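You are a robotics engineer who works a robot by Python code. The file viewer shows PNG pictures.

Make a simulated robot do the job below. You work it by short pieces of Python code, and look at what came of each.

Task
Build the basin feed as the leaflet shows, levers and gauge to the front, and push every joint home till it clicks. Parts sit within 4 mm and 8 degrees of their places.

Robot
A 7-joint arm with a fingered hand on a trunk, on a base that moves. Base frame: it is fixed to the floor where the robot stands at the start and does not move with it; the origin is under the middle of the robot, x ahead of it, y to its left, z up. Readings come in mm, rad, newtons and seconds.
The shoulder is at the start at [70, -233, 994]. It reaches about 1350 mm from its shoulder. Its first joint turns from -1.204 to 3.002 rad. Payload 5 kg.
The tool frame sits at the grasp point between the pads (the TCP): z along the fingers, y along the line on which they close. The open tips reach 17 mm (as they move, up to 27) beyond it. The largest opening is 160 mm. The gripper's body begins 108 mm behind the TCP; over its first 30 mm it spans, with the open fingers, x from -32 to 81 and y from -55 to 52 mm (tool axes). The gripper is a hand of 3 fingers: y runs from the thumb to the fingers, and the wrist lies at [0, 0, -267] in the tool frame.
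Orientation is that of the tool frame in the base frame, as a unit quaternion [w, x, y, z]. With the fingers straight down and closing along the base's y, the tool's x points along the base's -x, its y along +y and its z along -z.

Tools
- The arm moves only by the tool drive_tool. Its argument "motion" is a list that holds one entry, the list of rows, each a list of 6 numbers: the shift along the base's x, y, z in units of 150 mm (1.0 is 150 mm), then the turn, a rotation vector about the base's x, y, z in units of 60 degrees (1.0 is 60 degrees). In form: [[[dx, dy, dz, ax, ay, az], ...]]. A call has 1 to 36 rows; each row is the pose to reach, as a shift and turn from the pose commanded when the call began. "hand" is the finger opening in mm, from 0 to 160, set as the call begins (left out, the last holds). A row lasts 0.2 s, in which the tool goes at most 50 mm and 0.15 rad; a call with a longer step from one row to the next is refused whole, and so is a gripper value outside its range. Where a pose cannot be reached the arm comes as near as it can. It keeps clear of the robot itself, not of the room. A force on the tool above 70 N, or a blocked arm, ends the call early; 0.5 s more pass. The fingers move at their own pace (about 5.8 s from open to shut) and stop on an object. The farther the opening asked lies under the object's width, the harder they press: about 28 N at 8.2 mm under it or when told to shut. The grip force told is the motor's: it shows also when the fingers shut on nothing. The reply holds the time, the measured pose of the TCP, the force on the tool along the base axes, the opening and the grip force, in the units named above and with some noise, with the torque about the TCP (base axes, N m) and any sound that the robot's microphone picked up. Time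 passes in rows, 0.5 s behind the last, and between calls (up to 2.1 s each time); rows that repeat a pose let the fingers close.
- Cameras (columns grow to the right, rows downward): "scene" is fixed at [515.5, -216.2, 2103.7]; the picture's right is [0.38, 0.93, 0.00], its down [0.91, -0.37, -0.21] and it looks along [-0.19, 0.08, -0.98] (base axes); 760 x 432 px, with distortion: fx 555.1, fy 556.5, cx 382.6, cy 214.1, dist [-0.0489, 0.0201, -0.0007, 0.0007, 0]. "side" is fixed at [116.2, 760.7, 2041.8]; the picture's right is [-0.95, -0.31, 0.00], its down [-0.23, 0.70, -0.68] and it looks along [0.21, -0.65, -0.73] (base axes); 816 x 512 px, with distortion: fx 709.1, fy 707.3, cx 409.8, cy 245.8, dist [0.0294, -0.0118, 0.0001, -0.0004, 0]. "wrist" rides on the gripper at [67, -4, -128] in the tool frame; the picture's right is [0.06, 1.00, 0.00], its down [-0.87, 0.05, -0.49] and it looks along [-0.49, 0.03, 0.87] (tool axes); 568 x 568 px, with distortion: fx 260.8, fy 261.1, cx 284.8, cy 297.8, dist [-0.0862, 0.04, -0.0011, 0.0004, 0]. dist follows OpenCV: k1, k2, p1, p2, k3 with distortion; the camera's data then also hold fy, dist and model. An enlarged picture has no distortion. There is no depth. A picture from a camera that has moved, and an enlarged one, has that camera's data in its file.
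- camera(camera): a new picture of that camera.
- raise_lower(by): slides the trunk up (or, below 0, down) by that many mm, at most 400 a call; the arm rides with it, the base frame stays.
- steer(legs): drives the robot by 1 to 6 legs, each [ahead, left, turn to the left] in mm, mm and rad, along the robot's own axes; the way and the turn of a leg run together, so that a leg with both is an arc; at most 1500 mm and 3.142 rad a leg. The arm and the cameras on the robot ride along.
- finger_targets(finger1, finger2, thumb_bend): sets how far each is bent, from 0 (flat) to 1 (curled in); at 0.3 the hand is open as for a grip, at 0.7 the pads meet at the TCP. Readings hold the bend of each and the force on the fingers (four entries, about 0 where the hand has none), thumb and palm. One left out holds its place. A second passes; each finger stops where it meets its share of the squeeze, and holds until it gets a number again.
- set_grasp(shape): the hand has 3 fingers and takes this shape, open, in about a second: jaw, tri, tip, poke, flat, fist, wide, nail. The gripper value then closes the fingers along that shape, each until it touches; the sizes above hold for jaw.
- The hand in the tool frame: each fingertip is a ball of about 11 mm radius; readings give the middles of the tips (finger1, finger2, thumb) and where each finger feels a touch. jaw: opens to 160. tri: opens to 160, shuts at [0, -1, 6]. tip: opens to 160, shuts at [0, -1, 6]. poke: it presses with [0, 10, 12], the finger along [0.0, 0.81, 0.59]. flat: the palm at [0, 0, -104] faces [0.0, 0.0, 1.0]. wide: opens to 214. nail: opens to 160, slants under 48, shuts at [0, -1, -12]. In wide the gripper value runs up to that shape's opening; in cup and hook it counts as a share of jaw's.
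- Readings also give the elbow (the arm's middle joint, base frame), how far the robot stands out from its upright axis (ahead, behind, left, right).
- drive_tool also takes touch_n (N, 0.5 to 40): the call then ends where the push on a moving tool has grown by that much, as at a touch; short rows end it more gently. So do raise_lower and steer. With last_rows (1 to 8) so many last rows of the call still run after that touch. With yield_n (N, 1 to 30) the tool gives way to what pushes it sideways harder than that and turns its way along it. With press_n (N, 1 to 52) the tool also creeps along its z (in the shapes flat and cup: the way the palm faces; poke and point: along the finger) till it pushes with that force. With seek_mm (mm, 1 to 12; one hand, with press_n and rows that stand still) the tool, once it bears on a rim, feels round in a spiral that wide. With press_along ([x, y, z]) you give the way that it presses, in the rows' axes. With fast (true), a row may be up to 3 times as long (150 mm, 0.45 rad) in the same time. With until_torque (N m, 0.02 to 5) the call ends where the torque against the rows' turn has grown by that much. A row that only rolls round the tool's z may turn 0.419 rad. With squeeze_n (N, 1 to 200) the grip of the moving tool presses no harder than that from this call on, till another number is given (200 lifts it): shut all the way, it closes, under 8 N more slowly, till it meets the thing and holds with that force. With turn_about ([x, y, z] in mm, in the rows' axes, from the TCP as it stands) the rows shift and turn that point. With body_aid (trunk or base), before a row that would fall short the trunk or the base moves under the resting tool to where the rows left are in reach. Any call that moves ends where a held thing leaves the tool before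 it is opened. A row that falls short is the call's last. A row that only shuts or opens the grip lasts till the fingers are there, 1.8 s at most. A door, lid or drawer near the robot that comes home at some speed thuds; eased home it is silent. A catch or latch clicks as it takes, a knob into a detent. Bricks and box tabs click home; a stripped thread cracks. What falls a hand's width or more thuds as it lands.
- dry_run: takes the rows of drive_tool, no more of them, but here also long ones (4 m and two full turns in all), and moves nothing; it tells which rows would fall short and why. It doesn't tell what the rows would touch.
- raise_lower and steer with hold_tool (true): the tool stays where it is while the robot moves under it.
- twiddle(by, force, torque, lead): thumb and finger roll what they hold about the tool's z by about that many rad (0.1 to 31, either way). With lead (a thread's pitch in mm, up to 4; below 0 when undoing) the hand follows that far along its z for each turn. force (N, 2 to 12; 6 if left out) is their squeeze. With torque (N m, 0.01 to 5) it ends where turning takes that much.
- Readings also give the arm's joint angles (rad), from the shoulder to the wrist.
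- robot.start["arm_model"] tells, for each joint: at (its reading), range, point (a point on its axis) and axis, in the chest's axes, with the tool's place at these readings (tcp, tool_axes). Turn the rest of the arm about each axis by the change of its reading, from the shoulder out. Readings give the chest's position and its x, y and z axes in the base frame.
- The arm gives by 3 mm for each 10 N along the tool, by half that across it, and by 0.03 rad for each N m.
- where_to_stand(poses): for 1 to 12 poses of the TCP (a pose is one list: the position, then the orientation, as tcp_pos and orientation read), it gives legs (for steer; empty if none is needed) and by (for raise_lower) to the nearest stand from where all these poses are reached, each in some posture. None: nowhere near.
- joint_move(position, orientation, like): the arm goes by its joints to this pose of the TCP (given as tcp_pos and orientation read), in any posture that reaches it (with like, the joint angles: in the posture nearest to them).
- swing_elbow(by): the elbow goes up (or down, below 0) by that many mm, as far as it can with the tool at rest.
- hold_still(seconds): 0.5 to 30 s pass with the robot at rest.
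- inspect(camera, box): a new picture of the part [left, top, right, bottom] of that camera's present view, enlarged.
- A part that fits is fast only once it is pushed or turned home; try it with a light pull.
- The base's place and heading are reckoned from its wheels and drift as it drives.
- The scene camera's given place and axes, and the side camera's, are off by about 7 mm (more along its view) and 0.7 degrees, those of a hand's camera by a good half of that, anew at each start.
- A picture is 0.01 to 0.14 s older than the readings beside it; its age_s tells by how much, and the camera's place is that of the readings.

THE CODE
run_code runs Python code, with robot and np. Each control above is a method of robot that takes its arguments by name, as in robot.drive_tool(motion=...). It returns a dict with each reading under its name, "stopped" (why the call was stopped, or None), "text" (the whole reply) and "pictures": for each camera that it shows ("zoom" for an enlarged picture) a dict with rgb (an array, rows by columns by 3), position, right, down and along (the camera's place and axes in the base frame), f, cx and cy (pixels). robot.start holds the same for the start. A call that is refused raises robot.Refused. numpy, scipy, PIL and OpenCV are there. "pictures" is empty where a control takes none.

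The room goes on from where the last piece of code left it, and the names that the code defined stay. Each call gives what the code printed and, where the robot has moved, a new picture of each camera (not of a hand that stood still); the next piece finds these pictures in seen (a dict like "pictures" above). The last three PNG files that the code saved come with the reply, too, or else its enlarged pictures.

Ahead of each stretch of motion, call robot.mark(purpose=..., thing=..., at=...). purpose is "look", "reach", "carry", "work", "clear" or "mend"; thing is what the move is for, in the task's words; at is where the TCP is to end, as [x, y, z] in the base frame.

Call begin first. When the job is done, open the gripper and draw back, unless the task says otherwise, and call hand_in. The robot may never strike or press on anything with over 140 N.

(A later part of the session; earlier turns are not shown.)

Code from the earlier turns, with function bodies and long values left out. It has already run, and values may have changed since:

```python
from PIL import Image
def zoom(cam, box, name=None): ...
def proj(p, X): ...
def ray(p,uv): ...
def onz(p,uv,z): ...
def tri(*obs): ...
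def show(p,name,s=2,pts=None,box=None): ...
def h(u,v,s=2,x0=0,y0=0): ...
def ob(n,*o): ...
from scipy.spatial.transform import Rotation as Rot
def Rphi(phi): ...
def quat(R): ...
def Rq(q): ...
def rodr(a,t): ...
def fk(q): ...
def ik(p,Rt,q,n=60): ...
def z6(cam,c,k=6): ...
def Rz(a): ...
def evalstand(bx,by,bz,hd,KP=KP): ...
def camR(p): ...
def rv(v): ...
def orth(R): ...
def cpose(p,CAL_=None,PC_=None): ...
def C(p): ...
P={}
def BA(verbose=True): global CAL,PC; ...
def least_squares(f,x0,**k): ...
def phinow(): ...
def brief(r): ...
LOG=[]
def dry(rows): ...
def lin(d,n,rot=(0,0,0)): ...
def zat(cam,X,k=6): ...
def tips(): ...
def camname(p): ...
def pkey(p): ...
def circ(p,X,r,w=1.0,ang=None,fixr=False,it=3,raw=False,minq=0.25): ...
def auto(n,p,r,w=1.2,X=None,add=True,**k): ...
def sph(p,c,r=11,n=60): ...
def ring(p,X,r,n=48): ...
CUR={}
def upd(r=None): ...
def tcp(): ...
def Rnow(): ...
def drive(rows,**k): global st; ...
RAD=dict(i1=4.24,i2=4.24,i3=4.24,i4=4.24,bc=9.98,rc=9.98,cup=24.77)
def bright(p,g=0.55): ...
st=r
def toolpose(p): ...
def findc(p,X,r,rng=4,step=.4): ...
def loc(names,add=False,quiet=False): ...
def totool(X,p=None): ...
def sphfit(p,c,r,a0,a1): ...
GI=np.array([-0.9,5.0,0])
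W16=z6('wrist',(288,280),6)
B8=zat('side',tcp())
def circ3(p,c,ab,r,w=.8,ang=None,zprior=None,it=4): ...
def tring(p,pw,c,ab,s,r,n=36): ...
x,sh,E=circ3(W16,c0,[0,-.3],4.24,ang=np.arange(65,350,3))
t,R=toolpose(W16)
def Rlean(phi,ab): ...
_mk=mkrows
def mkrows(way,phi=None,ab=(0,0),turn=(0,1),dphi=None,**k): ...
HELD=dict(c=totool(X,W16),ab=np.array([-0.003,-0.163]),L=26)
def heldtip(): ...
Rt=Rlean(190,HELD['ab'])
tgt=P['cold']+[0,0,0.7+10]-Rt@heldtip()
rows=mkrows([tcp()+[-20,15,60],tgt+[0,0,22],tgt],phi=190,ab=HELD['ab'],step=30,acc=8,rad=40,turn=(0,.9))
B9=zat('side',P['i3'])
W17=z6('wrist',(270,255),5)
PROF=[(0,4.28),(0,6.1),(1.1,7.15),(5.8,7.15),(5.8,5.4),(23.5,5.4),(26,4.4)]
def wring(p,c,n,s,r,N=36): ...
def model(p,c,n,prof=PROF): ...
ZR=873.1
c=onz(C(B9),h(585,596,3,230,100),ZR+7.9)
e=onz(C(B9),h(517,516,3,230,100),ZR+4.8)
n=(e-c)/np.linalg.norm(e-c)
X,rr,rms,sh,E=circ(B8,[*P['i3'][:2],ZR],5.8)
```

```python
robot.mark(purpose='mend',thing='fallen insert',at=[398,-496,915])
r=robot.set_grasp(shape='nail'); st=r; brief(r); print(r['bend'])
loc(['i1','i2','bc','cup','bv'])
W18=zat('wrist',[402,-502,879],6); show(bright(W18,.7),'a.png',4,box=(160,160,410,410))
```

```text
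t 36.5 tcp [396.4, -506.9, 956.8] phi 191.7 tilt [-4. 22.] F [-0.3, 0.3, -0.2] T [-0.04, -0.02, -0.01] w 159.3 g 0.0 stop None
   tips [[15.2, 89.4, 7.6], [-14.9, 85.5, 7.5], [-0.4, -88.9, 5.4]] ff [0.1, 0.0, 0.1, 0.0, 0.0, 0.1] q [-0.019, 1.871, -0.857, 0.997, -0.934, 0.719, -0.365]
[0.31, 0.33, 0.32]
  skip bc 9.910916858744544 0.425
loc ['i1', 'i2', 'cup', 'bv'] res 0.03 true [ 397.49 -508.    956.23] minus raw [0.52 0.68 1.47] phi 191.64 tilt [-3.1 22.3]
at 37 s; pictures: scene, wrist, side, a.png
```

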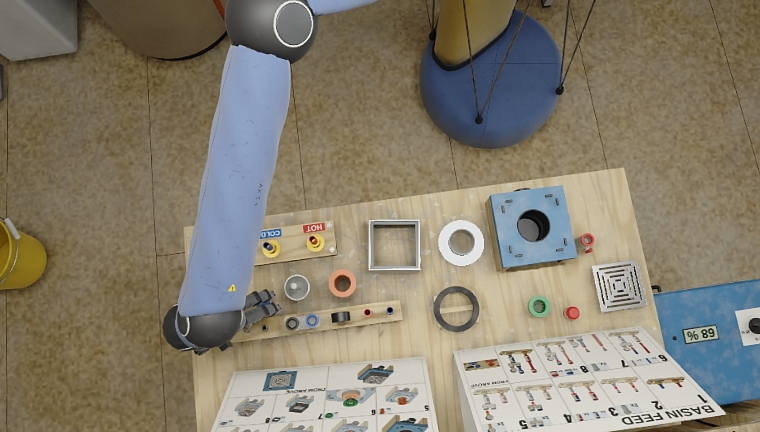

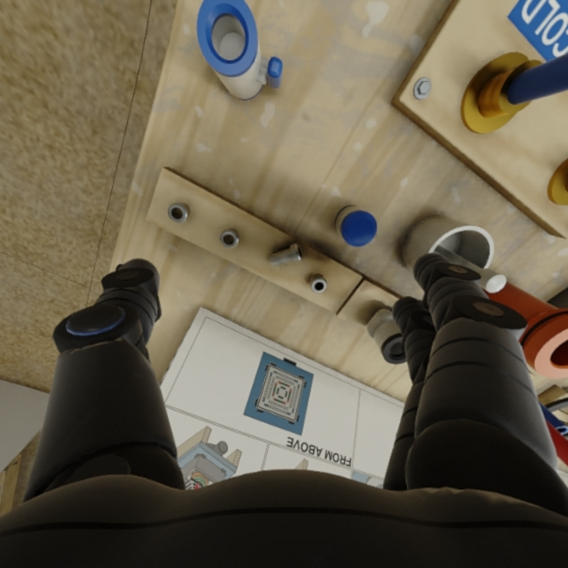

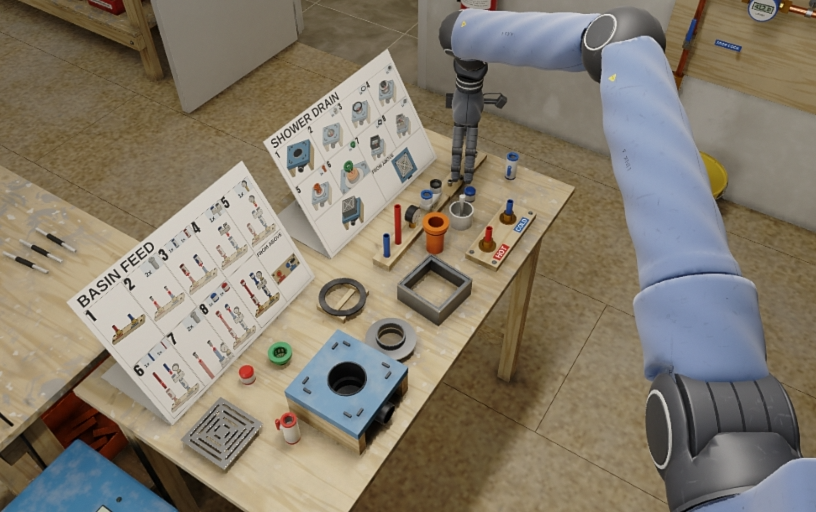

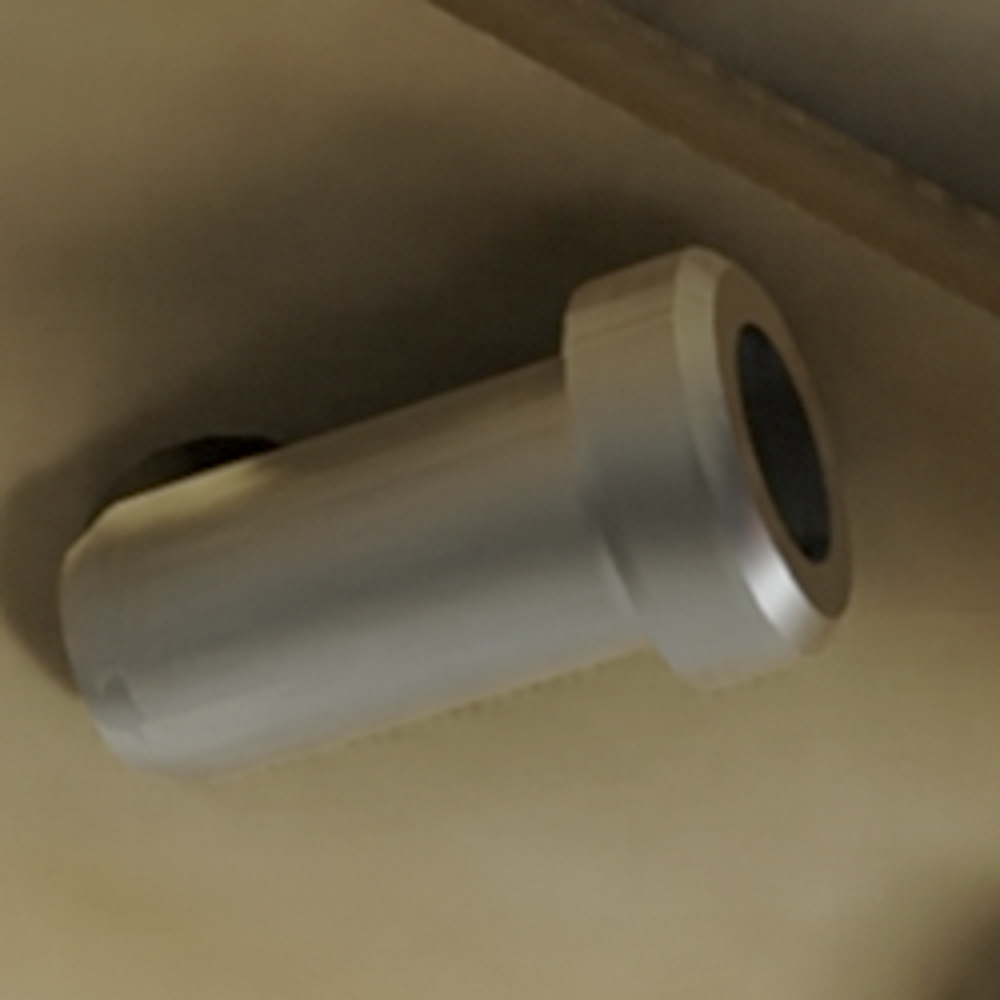

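```python
c,e=tri((C(W18),h(783,443,4,160,160)),(C(B9),h(551,581,10,370,240))); print(c,e)
e=onz(C(W18),h(161,640,4,160,160),ZR+4.7); n=(e-c)/np.linalg.norm(e-c); print(e,np.linalg.norm(e-c),np.degrees(np.arctan2(-n[1],-n[0])),np.degrees(np.arcsin(n[2])))
PROF=[(0,4.28),(0,6.1),(1.0,7.1),(5.1,7.1),(5.1,5.05),(23.2,5.05),(25.1,4.2)]
LY=dict(c=c,n=n)
show(bright(W18,.7),'a.png',4,box=(160,160,410,410),pts=np.concatenate([model(W18,c,n,PROF),ring(W18,[*P['i3'][:2],ZR],5.65)]))
tgt=c+3*n; tgt[2]=925
robot.mark(purpose='mend',thing='fallen insert',at=tgt.round().tolist())
drive(mkrows([tgt],phi=150,nmin=22),hand=26,squeeze_n=4)
print(st['bend'])
loc(['i1','i2','i4','bc','cup','bv'])
W19=z6('wrist',(288,300),3); show(bright(W19),'b.png')
B10=zat('side',tcp()+[0,0,10]); show(bright(B10,.7),'c.png',pts=np.concatenate([sph(B10,c_-[0,0,2.6],10.2,30) for c_ in tips()]))
```

```text
[ 396.259 -493.538  881.501] [0.0, 0.0]
[ 410.046 -512.231  877.8  ] 23.520720389220028 126.41233734936223 -9.052811943408237
t 41.4 tcp [397.3, -495.5, 925.3] phi 150.2 tilt [-2.  1.] F [0.2, 0.1, -0.8] T [0.01, -0.01, -0.05] w 26.7 g 0.1 stop None
   tips [[15.2, 22.5, -11.3], [-14.7, 23.3, -11.7], [0.4, -24.9, -12.7]] ff [0.0, 0.0, 0.0, 0.0, 0.0, 0.0] q [0.213, 1.801, -0.913, 1.011, -1.066, 0.543, 0.283]
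    joints allow a turn about the tool's z of : [2.967, -4.887]
   cam-tcp [ 398.06 -496.45  924.45] phi 150.27 tilt [-1.3 -0.8]
[0.69, 0.69, 0.55]
  skip i1 4.002662426814323 0.48333333333333334
  skip i2 4.1903428166118335 0.475
  skip i4 4.101261815816899 0.4166666666666667
loc ['bc', 'cup', 'bv'] res 0.01 true [ 398.72 -494.44  925.35] minus raw [0.66 2.01 0.91] phi 150.19 tilt [-1.2  0.4]
at 41 s; pictures: scene, wrist, side, a.png, b.png, c.png
```

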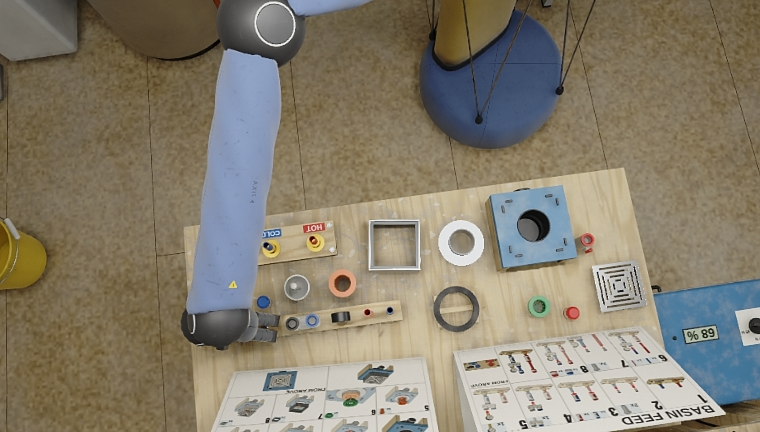

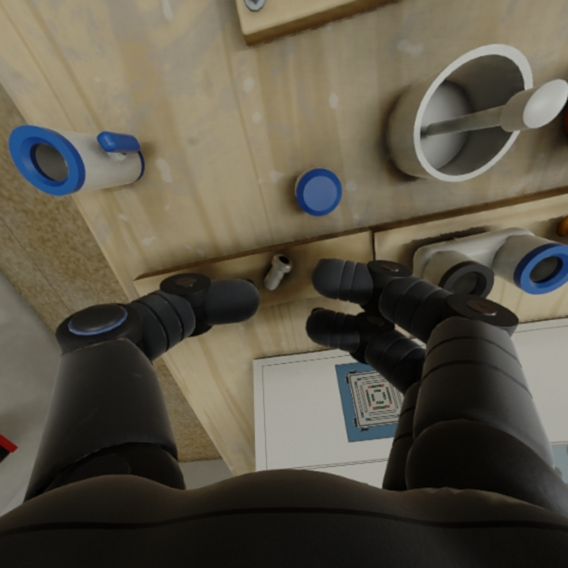

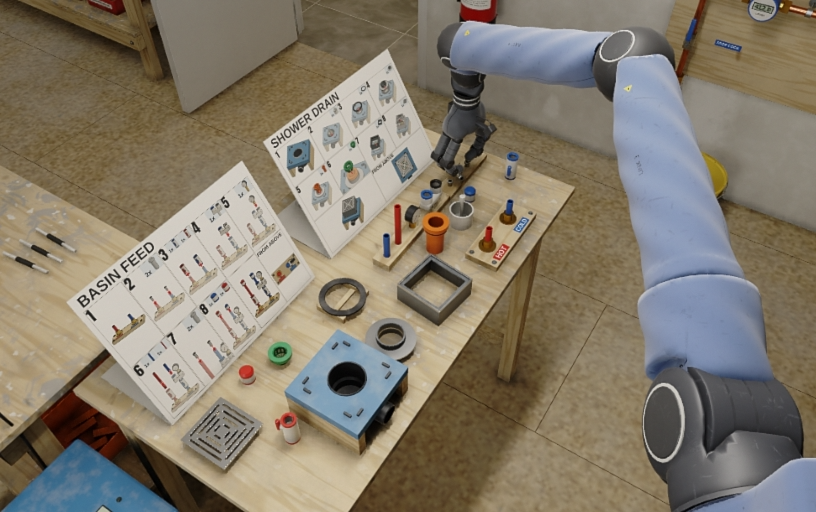

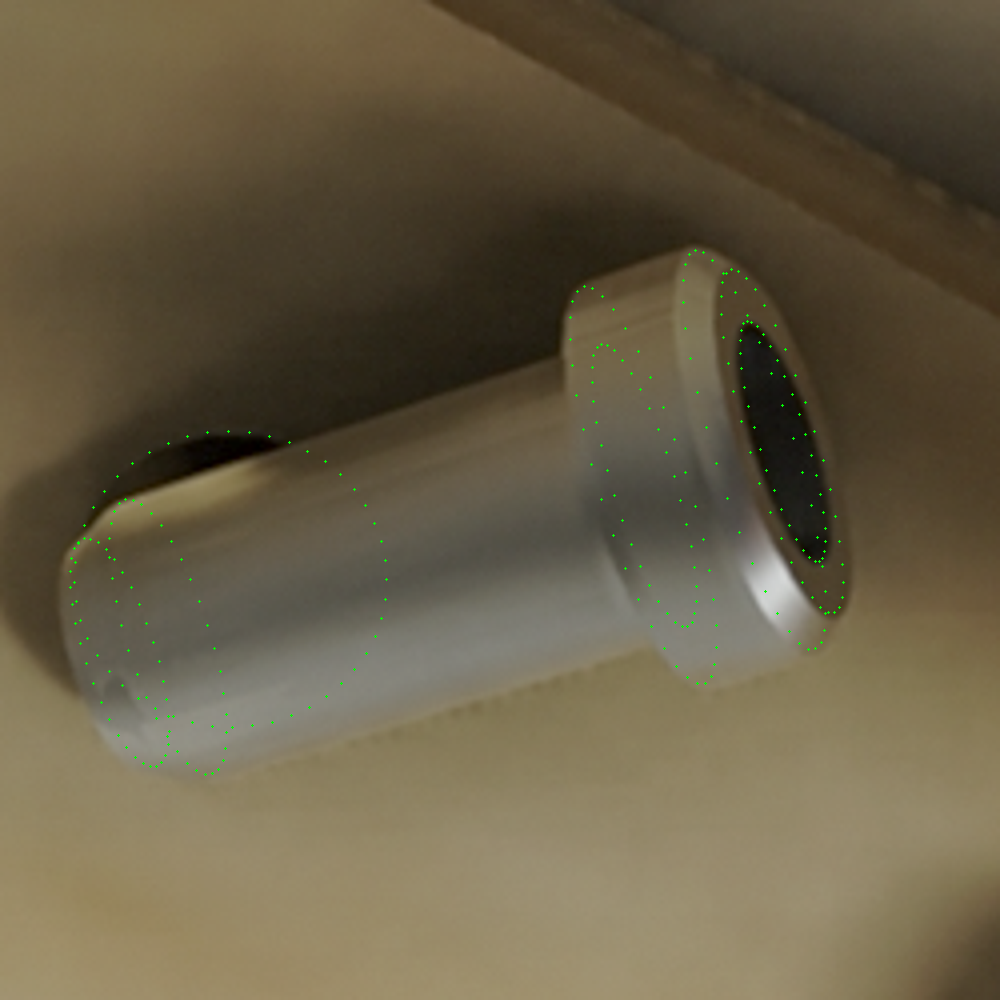

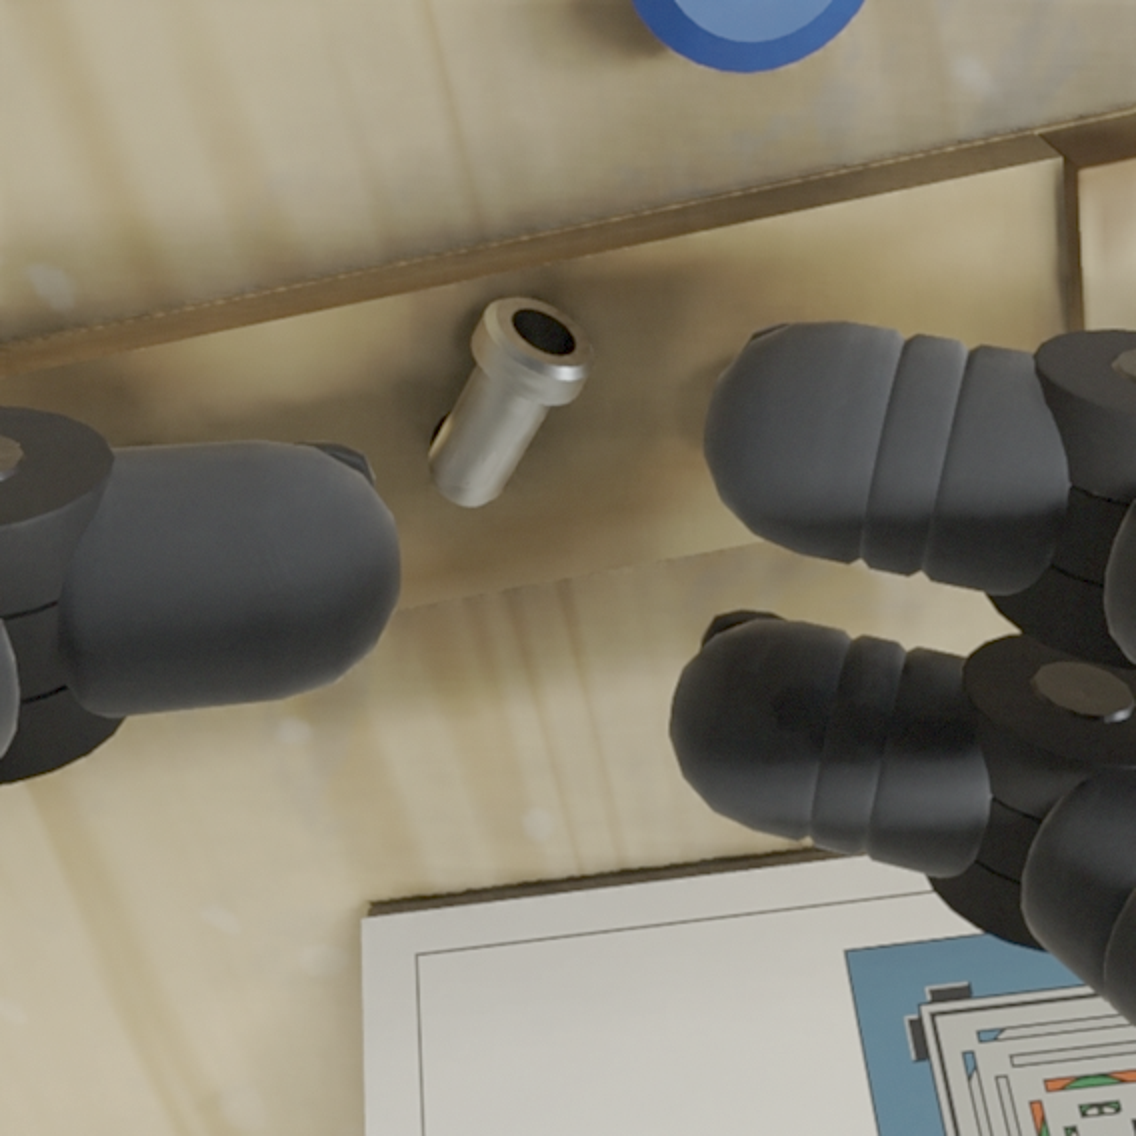

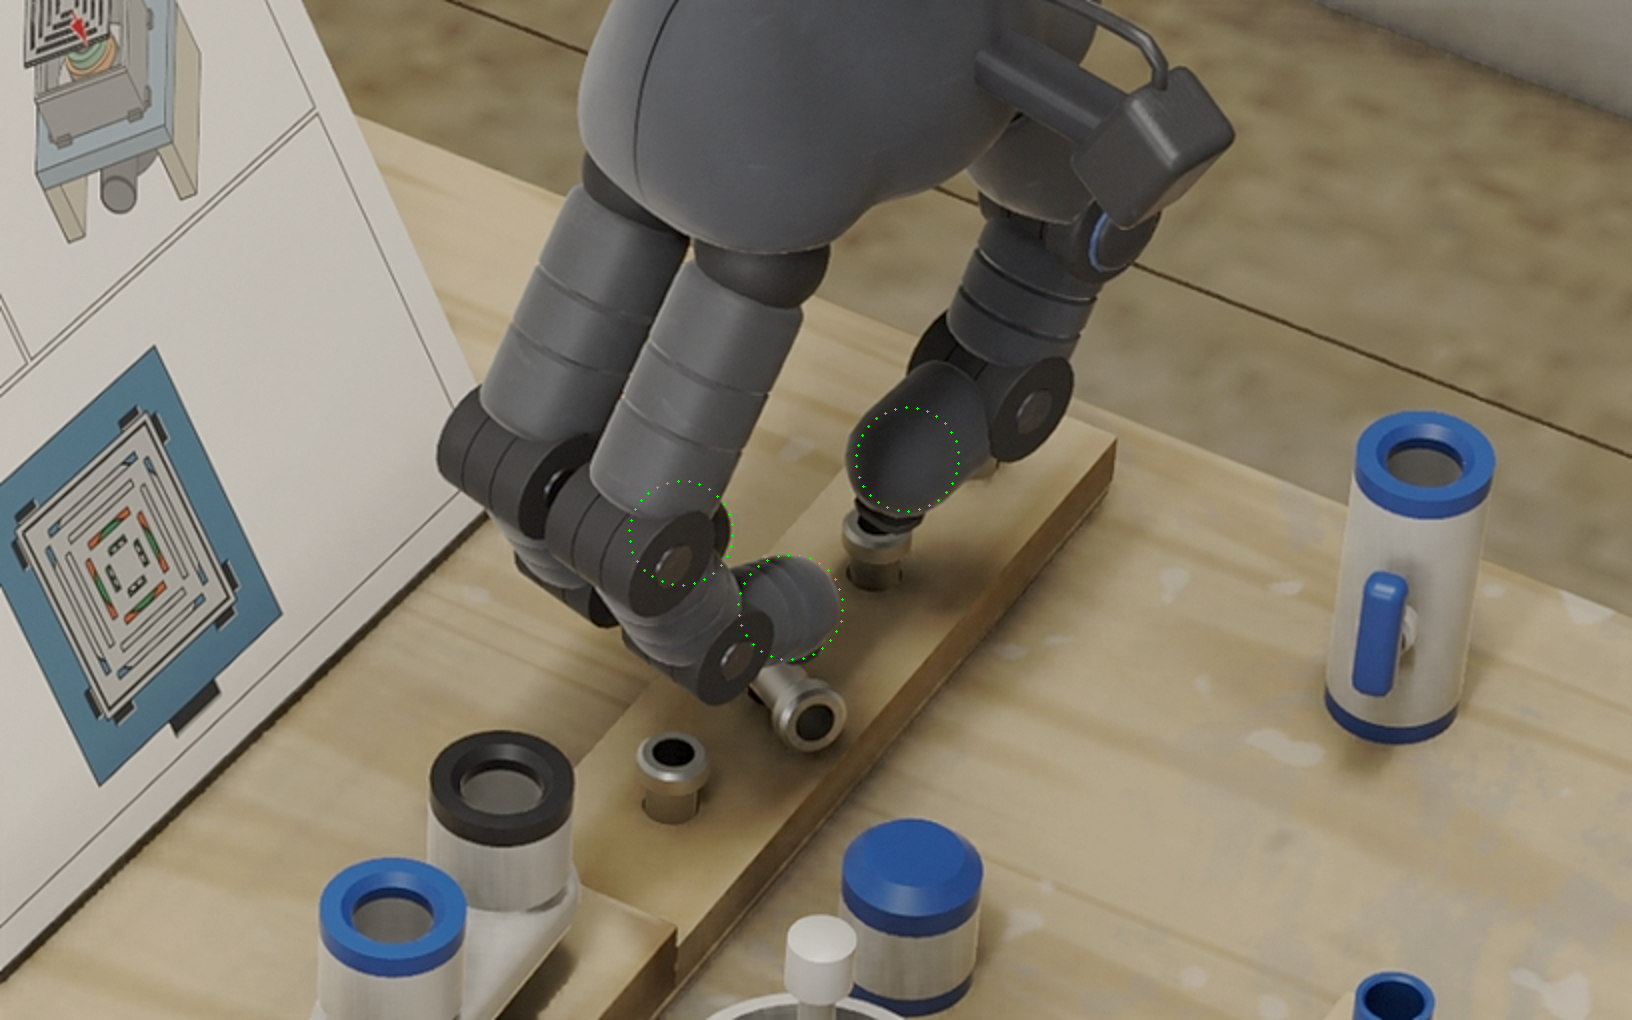

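```python
pw=CUR['pic']
for nme,a,b in (('f dist',(738,659),(390,268)),('f mid',(677,565),(479,308)),('t dist',(1035,410),(183,283)),('t mid',(1118,238),(97,320))):
    X,e=tri((C(B10),h(*a)),(C(pw),b)); print(nme,totool(X,pw),e)
def onx(uv,x):
    o,d=ray(C(pw),uv); t,R=toolpose(pw); o=(o-t)@R; d=d@R; return (o+d*(x-o[0])/d[0]).round(1)
for nme,pts in (('nail26',[(390,268),(479,308),(183,283),(97,320)]),('jaw18',[(365,258),(432,295),(218,282),(134,316)]),('jaw11',[(358,257),(427,294),(225,281),(141,315)]),('jaw3',[(347,256),(412,293),(234,282),(151,315)]),('jaw160',[(463,271),(493,310),(109,278),(92,321)])):
    print(nme,[onx(uv,x) for uv,x in zip(pts,(24.8,26.4,10.8,12.4))])
```

```text
f dist [ 25.091  47.683 -17.099] [0.4, 0.4]
f mid [ 26.111  67.081 -53.006] [0.3, 0.3]
t dist [ 10.049 -50.649 -14.441] [0.2, 0.2]
t mid [-10.364 -95.561 -21.435] [0.1, 0.1]
nail26 [array([ 24.8,  47.8, -17.3]), array([ 26.4,  66.2, -54.1]), array([ 10.8, -49.9, -16.2]), array([ 12.4, -69.3, -52.5])]
jaw18 [array([24.8, 39. , -5.7]), array([ 26.4,  53. , -46. ]), array([ 10.8, -33.5, -13.2]), array([ 12.4, -57.4, -48.6])]
jaw11 [array([24.8, 35.6, -4.8]), array([ 26.4,  51.3, -45.4]), array([ 10.8, -30.3, -11.7]), array([ 12.4, -55.2, -47.7])]
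jaw3 [array([24.8, 30.1, -4.4]), array([ 26.4,  45.5, -45.3]), array([ 10.8, -25.7, -12.3]), array([ 12.4, -51.5, -47.3])]
jaw160 [array([ 24.8,  85.8, -15.1]), array([ 26.4,  70.8, -55.1]), array([ 10.8, -87.4, -14.9]), array([ 12.4, -70.7, -53.2])]
at 41 s; pictures: none, as the robot has not moved
```

```python
for l in LOG: print(l['width'],l['bend'],[t[1] for t in l['fingertips']])
RAD.pop('i3',None)
def fing(a,b,c):
    global st
    r=robot.finger_targets(**{k:v for k,v in (('finger1',a),('finger2',b),('thumb_bend',c)) if v is not None}); st=r; LOG.append({x:y for x,y in r.items() if x!='pictures'}); brief(r); print('   bend',r['bend']); upd()
X,rr,rms,sh,E=circ(B10,P['i4'],4.13); print(X,P['i4'],rr,sh); I4=X.copy()
tgt=I4-Rphi(212)@GI; tgt[2]=915
robot.mark(purpose='reach',thing='insert for the cold stub',at=[float(round(tgt[0])),float(round(tgt[1])),895])
p0,R0=tcp(),Rnow()
fing(.675,.675,.675)
CUR.update(p=p0,R=R0)
drive(mkrows([tgt],phi=212,step=10,acc=5))
loc(['i1','i2','bc','cup'],add=True)
W20=z6('wrist',(288,275),4); X,rr,rms,sh,E=circ(W20,findc(W20,I4,4.24),4.24); print(X,rr,sh,totool(X))
def fittips(p):
    out=[];EE=[]
    for c,(a0,a1) in zip(tcp()+(np.array(st['fingertips'])+[-.9,0,2.7])@Rnow().T,((120,280),(125,270),(-105,45))):
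        c2,r2,E=sphfit(p,c,10.5,a0,a1); out.append(totool(c2,p)); print('  tip',out[-1].round(2),round(r2,2)); EE.append(E)
    return np.array(out),np.concatenate(EE)
_,EE=fittips(W20)
show(bright(W20),'a.png',pts=np.concatenate([E,EE]))
```

```text
17.8 [0.65, 0.65, 0.65] [19.3, 18.9, -21.8]
18.4 [0.66, 0.66, 0.65] [19.1, 19.2, -21.8]
0.6 [0.7, 0.72, 0.69] [10.0, 5.6, -10.6]
15.0 [0.66, 0.66, 0.66] [18.6, 18.8, -19.0]
17.1 [0.65, 0.65, 0.66] [19.7, 20.6, -20.8]
12.1 [0.67, 0.67, 0.67] [16.0, 15.4, -17.1]
12.4 [0.67, 0.67, 0.67] [16.0, 15.4, -17.1]
3.0 [0.7, 0.71, 0.69] [10.3, 8.0, -12.1]
0.0 [0.71, 0.72, 0.71] [8.7, 4.5, -8.2]
0.0 [0.72, 0.72, 0.72] [4.1, 3.9, -7.0]
26.7 [0.69, 0.69, 0.55] [22.5, 23.3, -24.9]
[ 419.381 -469.8    887.372] [ 419.334 -469.346  887.372] 4.1145067202257195 1.0
t 42.7 tcp [397.5, -495.5, 925.3] phi 150.2 tilt [-2.  1.] F [-0.4, -0.2, -0.3] T [0.02, -0.02, 0.02] w 27.6 g 0.0 stop None
   tips [[14.7, 18.3, -7.6], [-14.2, 17.9, -9.3], [0.8, -21.2, -5.4]] ff [0.0, 0.0, 0.0, 0.0, 0.1, 0.0] q [0.213, 1.801, -0.913, 1.011, -1.066, 0.543, 0.283]
    mean force : [0.04, -0.2, -0.05]
   bend [0.71, 0.71, 0.6]
t 45.2 tcp [420.0, -475.6, 914.0] phi 211.8 tilt [0. 0.] F [-0.4, 1.3, 1.0] T [0.03, 0.02, 0.02] w 6.4 g 0.1 stop None
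   tips [[15.2, 9.1, -5.0], [-14.9, 8.3, -4.2], [0.5, -6.8, -5.8]] ff [0.0, 0.0, 0.0, 0.0, 0.1, 0.0] q [-0.08, 1.864, -0.813, 1.089, -0.838, 0.639, -0.59]
    joints allow a turn about the tool's z of : [3.84, -3.665]
   cam-tcp [ 419.9  -474.68  914.11] phi 211.93 tilt [ 0.8 -0.8]
loc ['i1', 'i2', 'bc', 'cup'] res 0.03 true [ 421.08 -475.53  915.03] minus raw [ 1.18 -0.85  0.92] phi 211.86 tilt [ 1.6 -2.7]
[ 422.206 -472.021  887.372] 4.385757230321546 0.49166666666666664 [-2.81   2.472 27.652]
  tip [14.37  6.87 -2.03] 10.06
  tip [-16.18   7.06  -1.63] 10.08
  tip [-1.02 -7.36 -3.45] 11.53
at 45 s; pictures: scene, wrist, side, a.png
```

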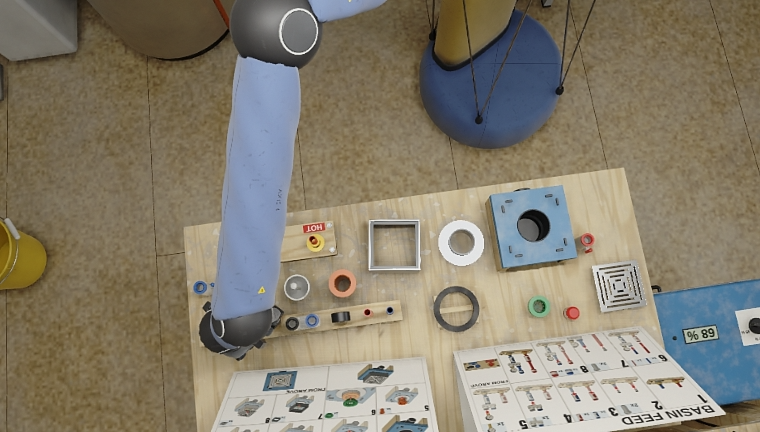

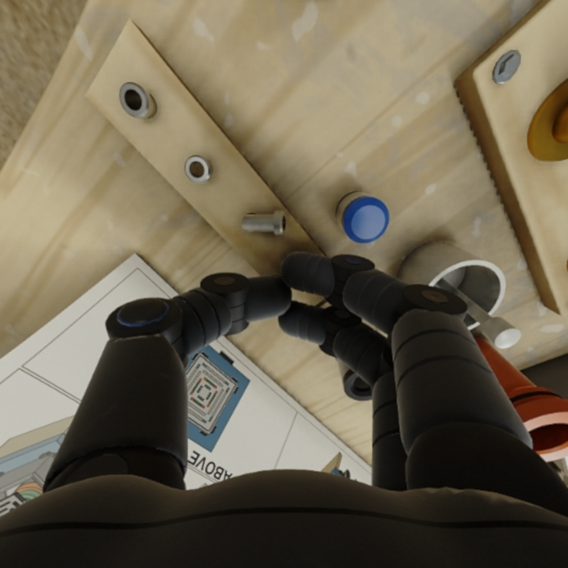

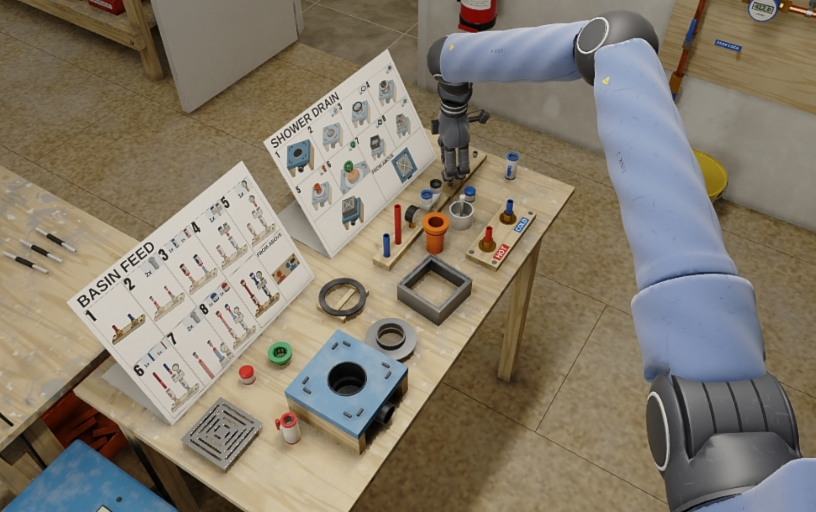

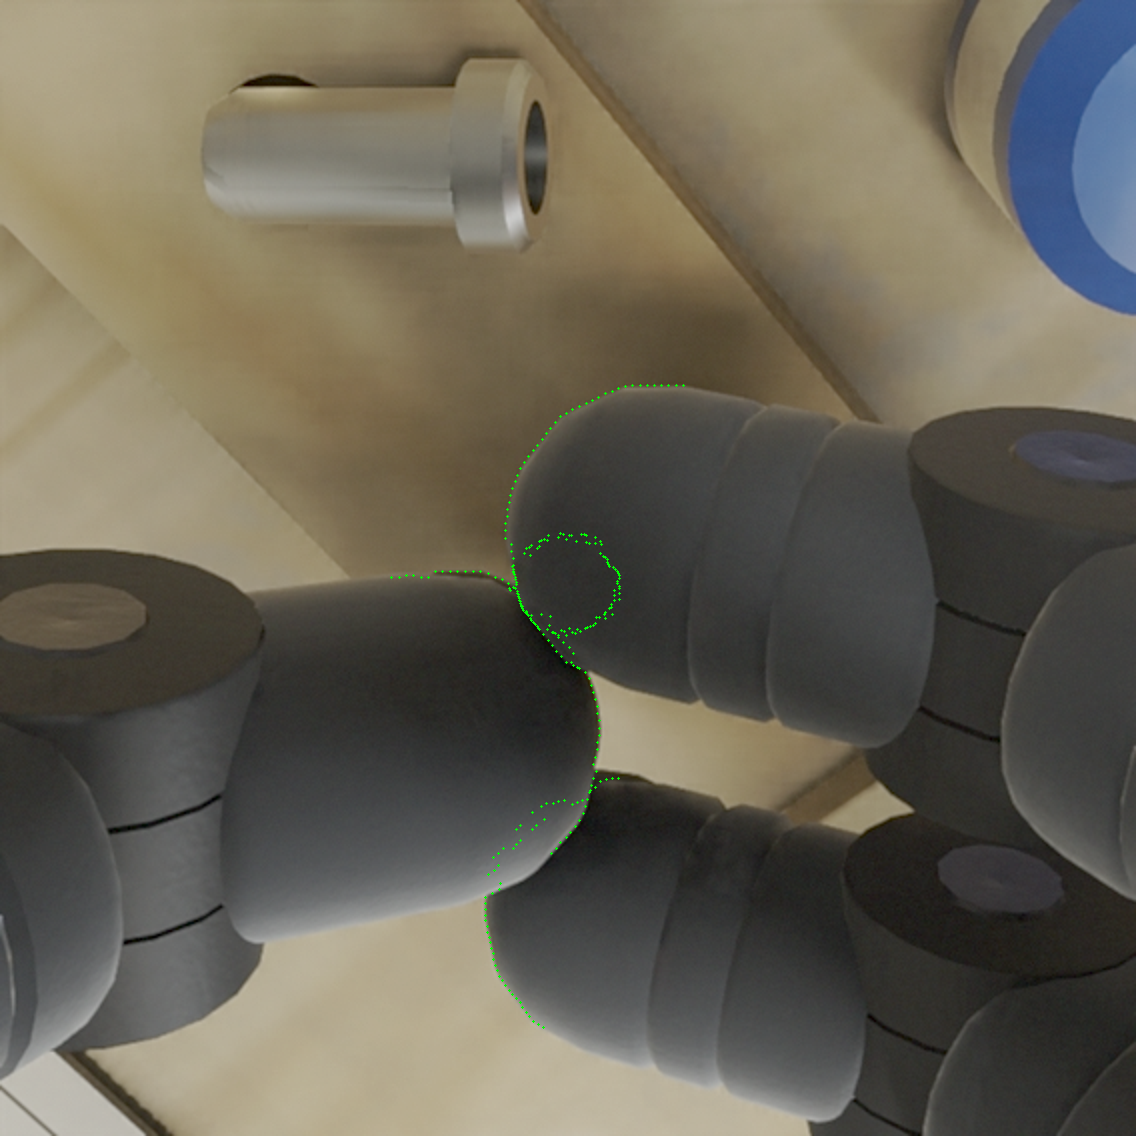

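```python
print(st['bend'],st['shape'])
W21=z6('wrist',(288,275),4); _,EE=fittips(W21)
print(robot.dry_run(motion=[[[0,0,0,0,0,0]]])['text'], st['tcp_pos'])
B11=zat('side',tcp()+[0,0,0]); show(bright(B11,.7),'c.png')
Image.fromarray(robot.camera(camera='wrist')['pictures']['wrist']['rgb']).resize((1136,1136)).save('a.png')
```

```text
[0.74, 0.74, 0.67] fingers
  tip [14.37  6.88 -2.03] 10.07
  tip [-16.14   7.54  -1.64] 10.48
  tip [-0.98 -7.35 -3.43] 11.53
every row is in reach
fingertips at the last pose, as now bent (base frame): [[403.0, -477.0, 919.0], [428.0, -461.0, 919.0], [423.0, -481.0, 920.0]] [420.0, -475.6, 914.0]
at 45 s; pictures: scene, wrist, side, c.png, a.png
```

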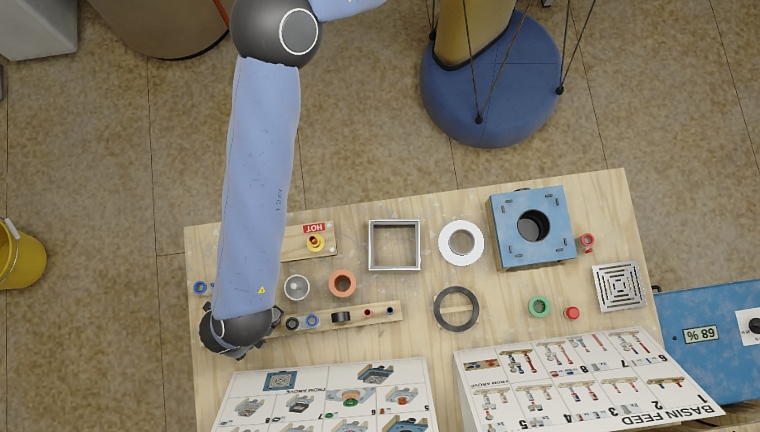

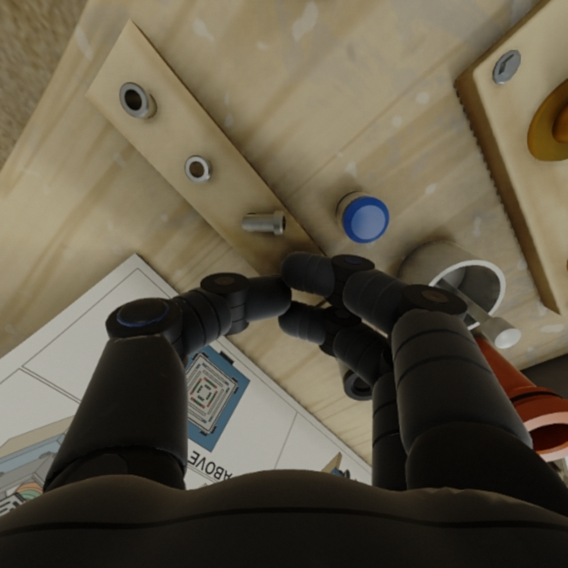

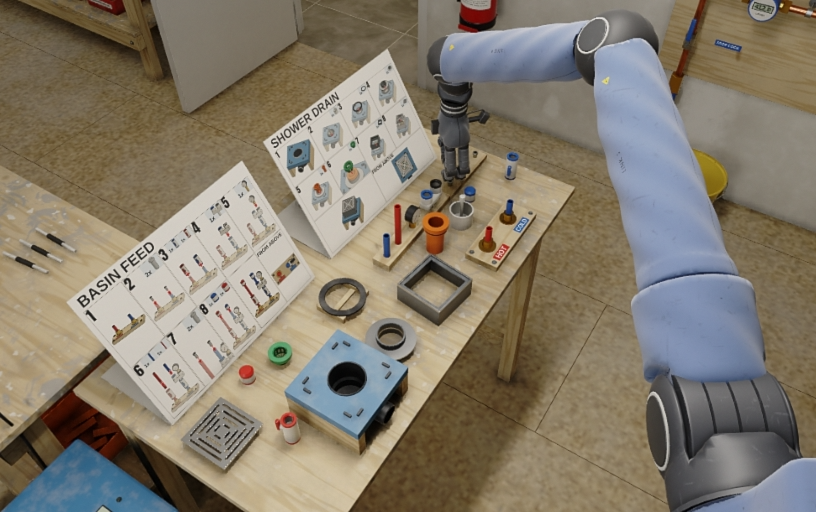

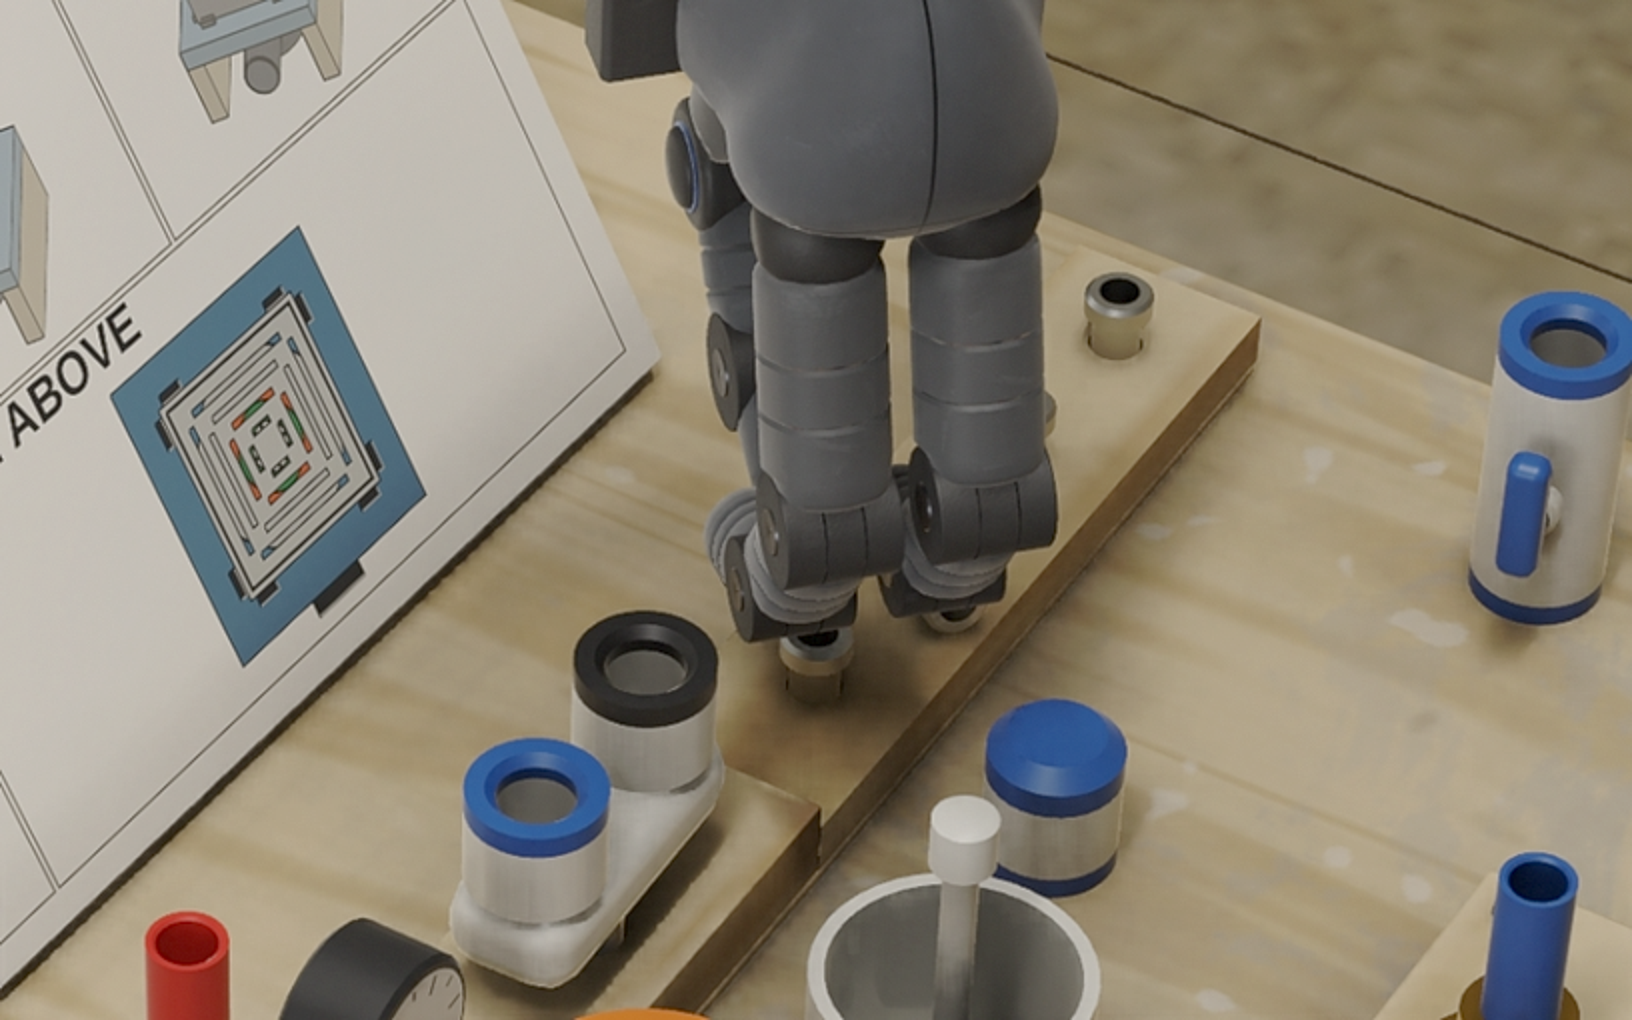

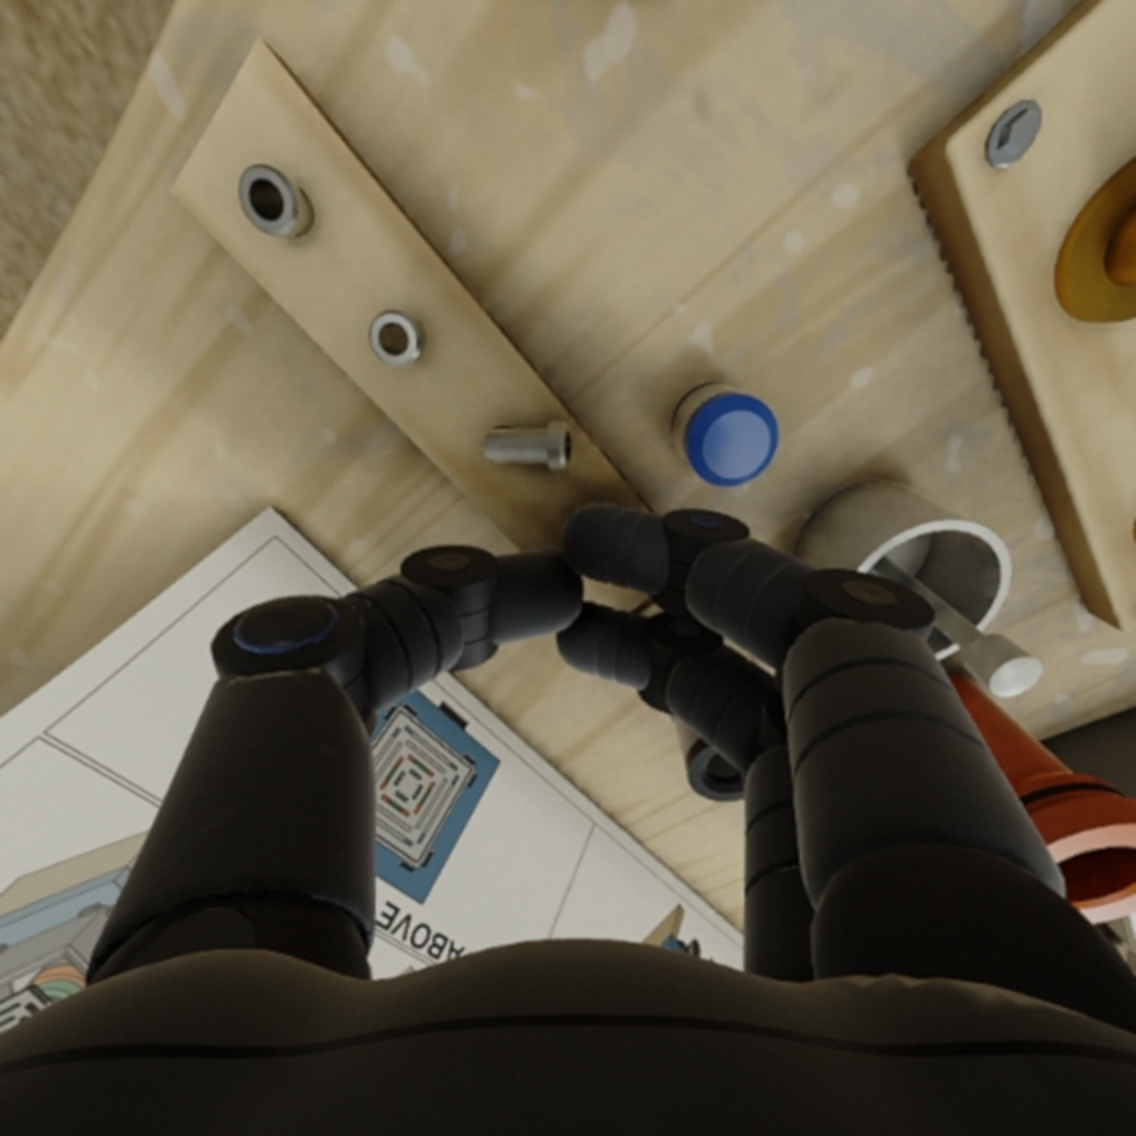

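```python
fing(.625,.625,.63)
loc(['i1','i2','bc','cup'])
W21=z6('wrist',(288,275),4); T,EE=fittips(W21); print(totool(I4))
show(bright(W21),'a.png',pts=np.concatenate([EE,ring(W21,I4,4.24)]))
```

```text
t 46.5 tcp [419.5, -475.7, 913.7] phi 211.8 tilt [0. 0.] F [-0.4, -0.8, 0.2] T [0.02, 0.04, 0.03] w 23.2 g 0.1 stop None
   tips [[15.3, 19.9, -0.1], [-15.0, 19.0, 0.2], [-0.3, -16.3, -2.5]] ff [0.0, 0.0, 0.0, 0.0, 0.0, 0.0] q [-0.077, 1.864, -0.817, 1.091, -0.838, 0.637, -0.588]
    mean force : [-0.07, 0.14, 0.11]
   bend [0.68, 0.68, 0.63]
loc ['i1', 'i2', 'bc', 'cup'] res 0.04 true [ 420.69 -475.63  914.89] minus raw [ 1.23 -0.86  1.08] phi 211.78 tilt [ 1.7 -2.5]
  tip [14.52 17.38  3.12] 9.88
  tip [-15.78  18.2    3.12] 10.53
  tip [ -0.67 -15.7    0.54] 11.31
[-1.955  5.727 27.503]
at 46 s; pictures: scene, wrist, side, a.png
```

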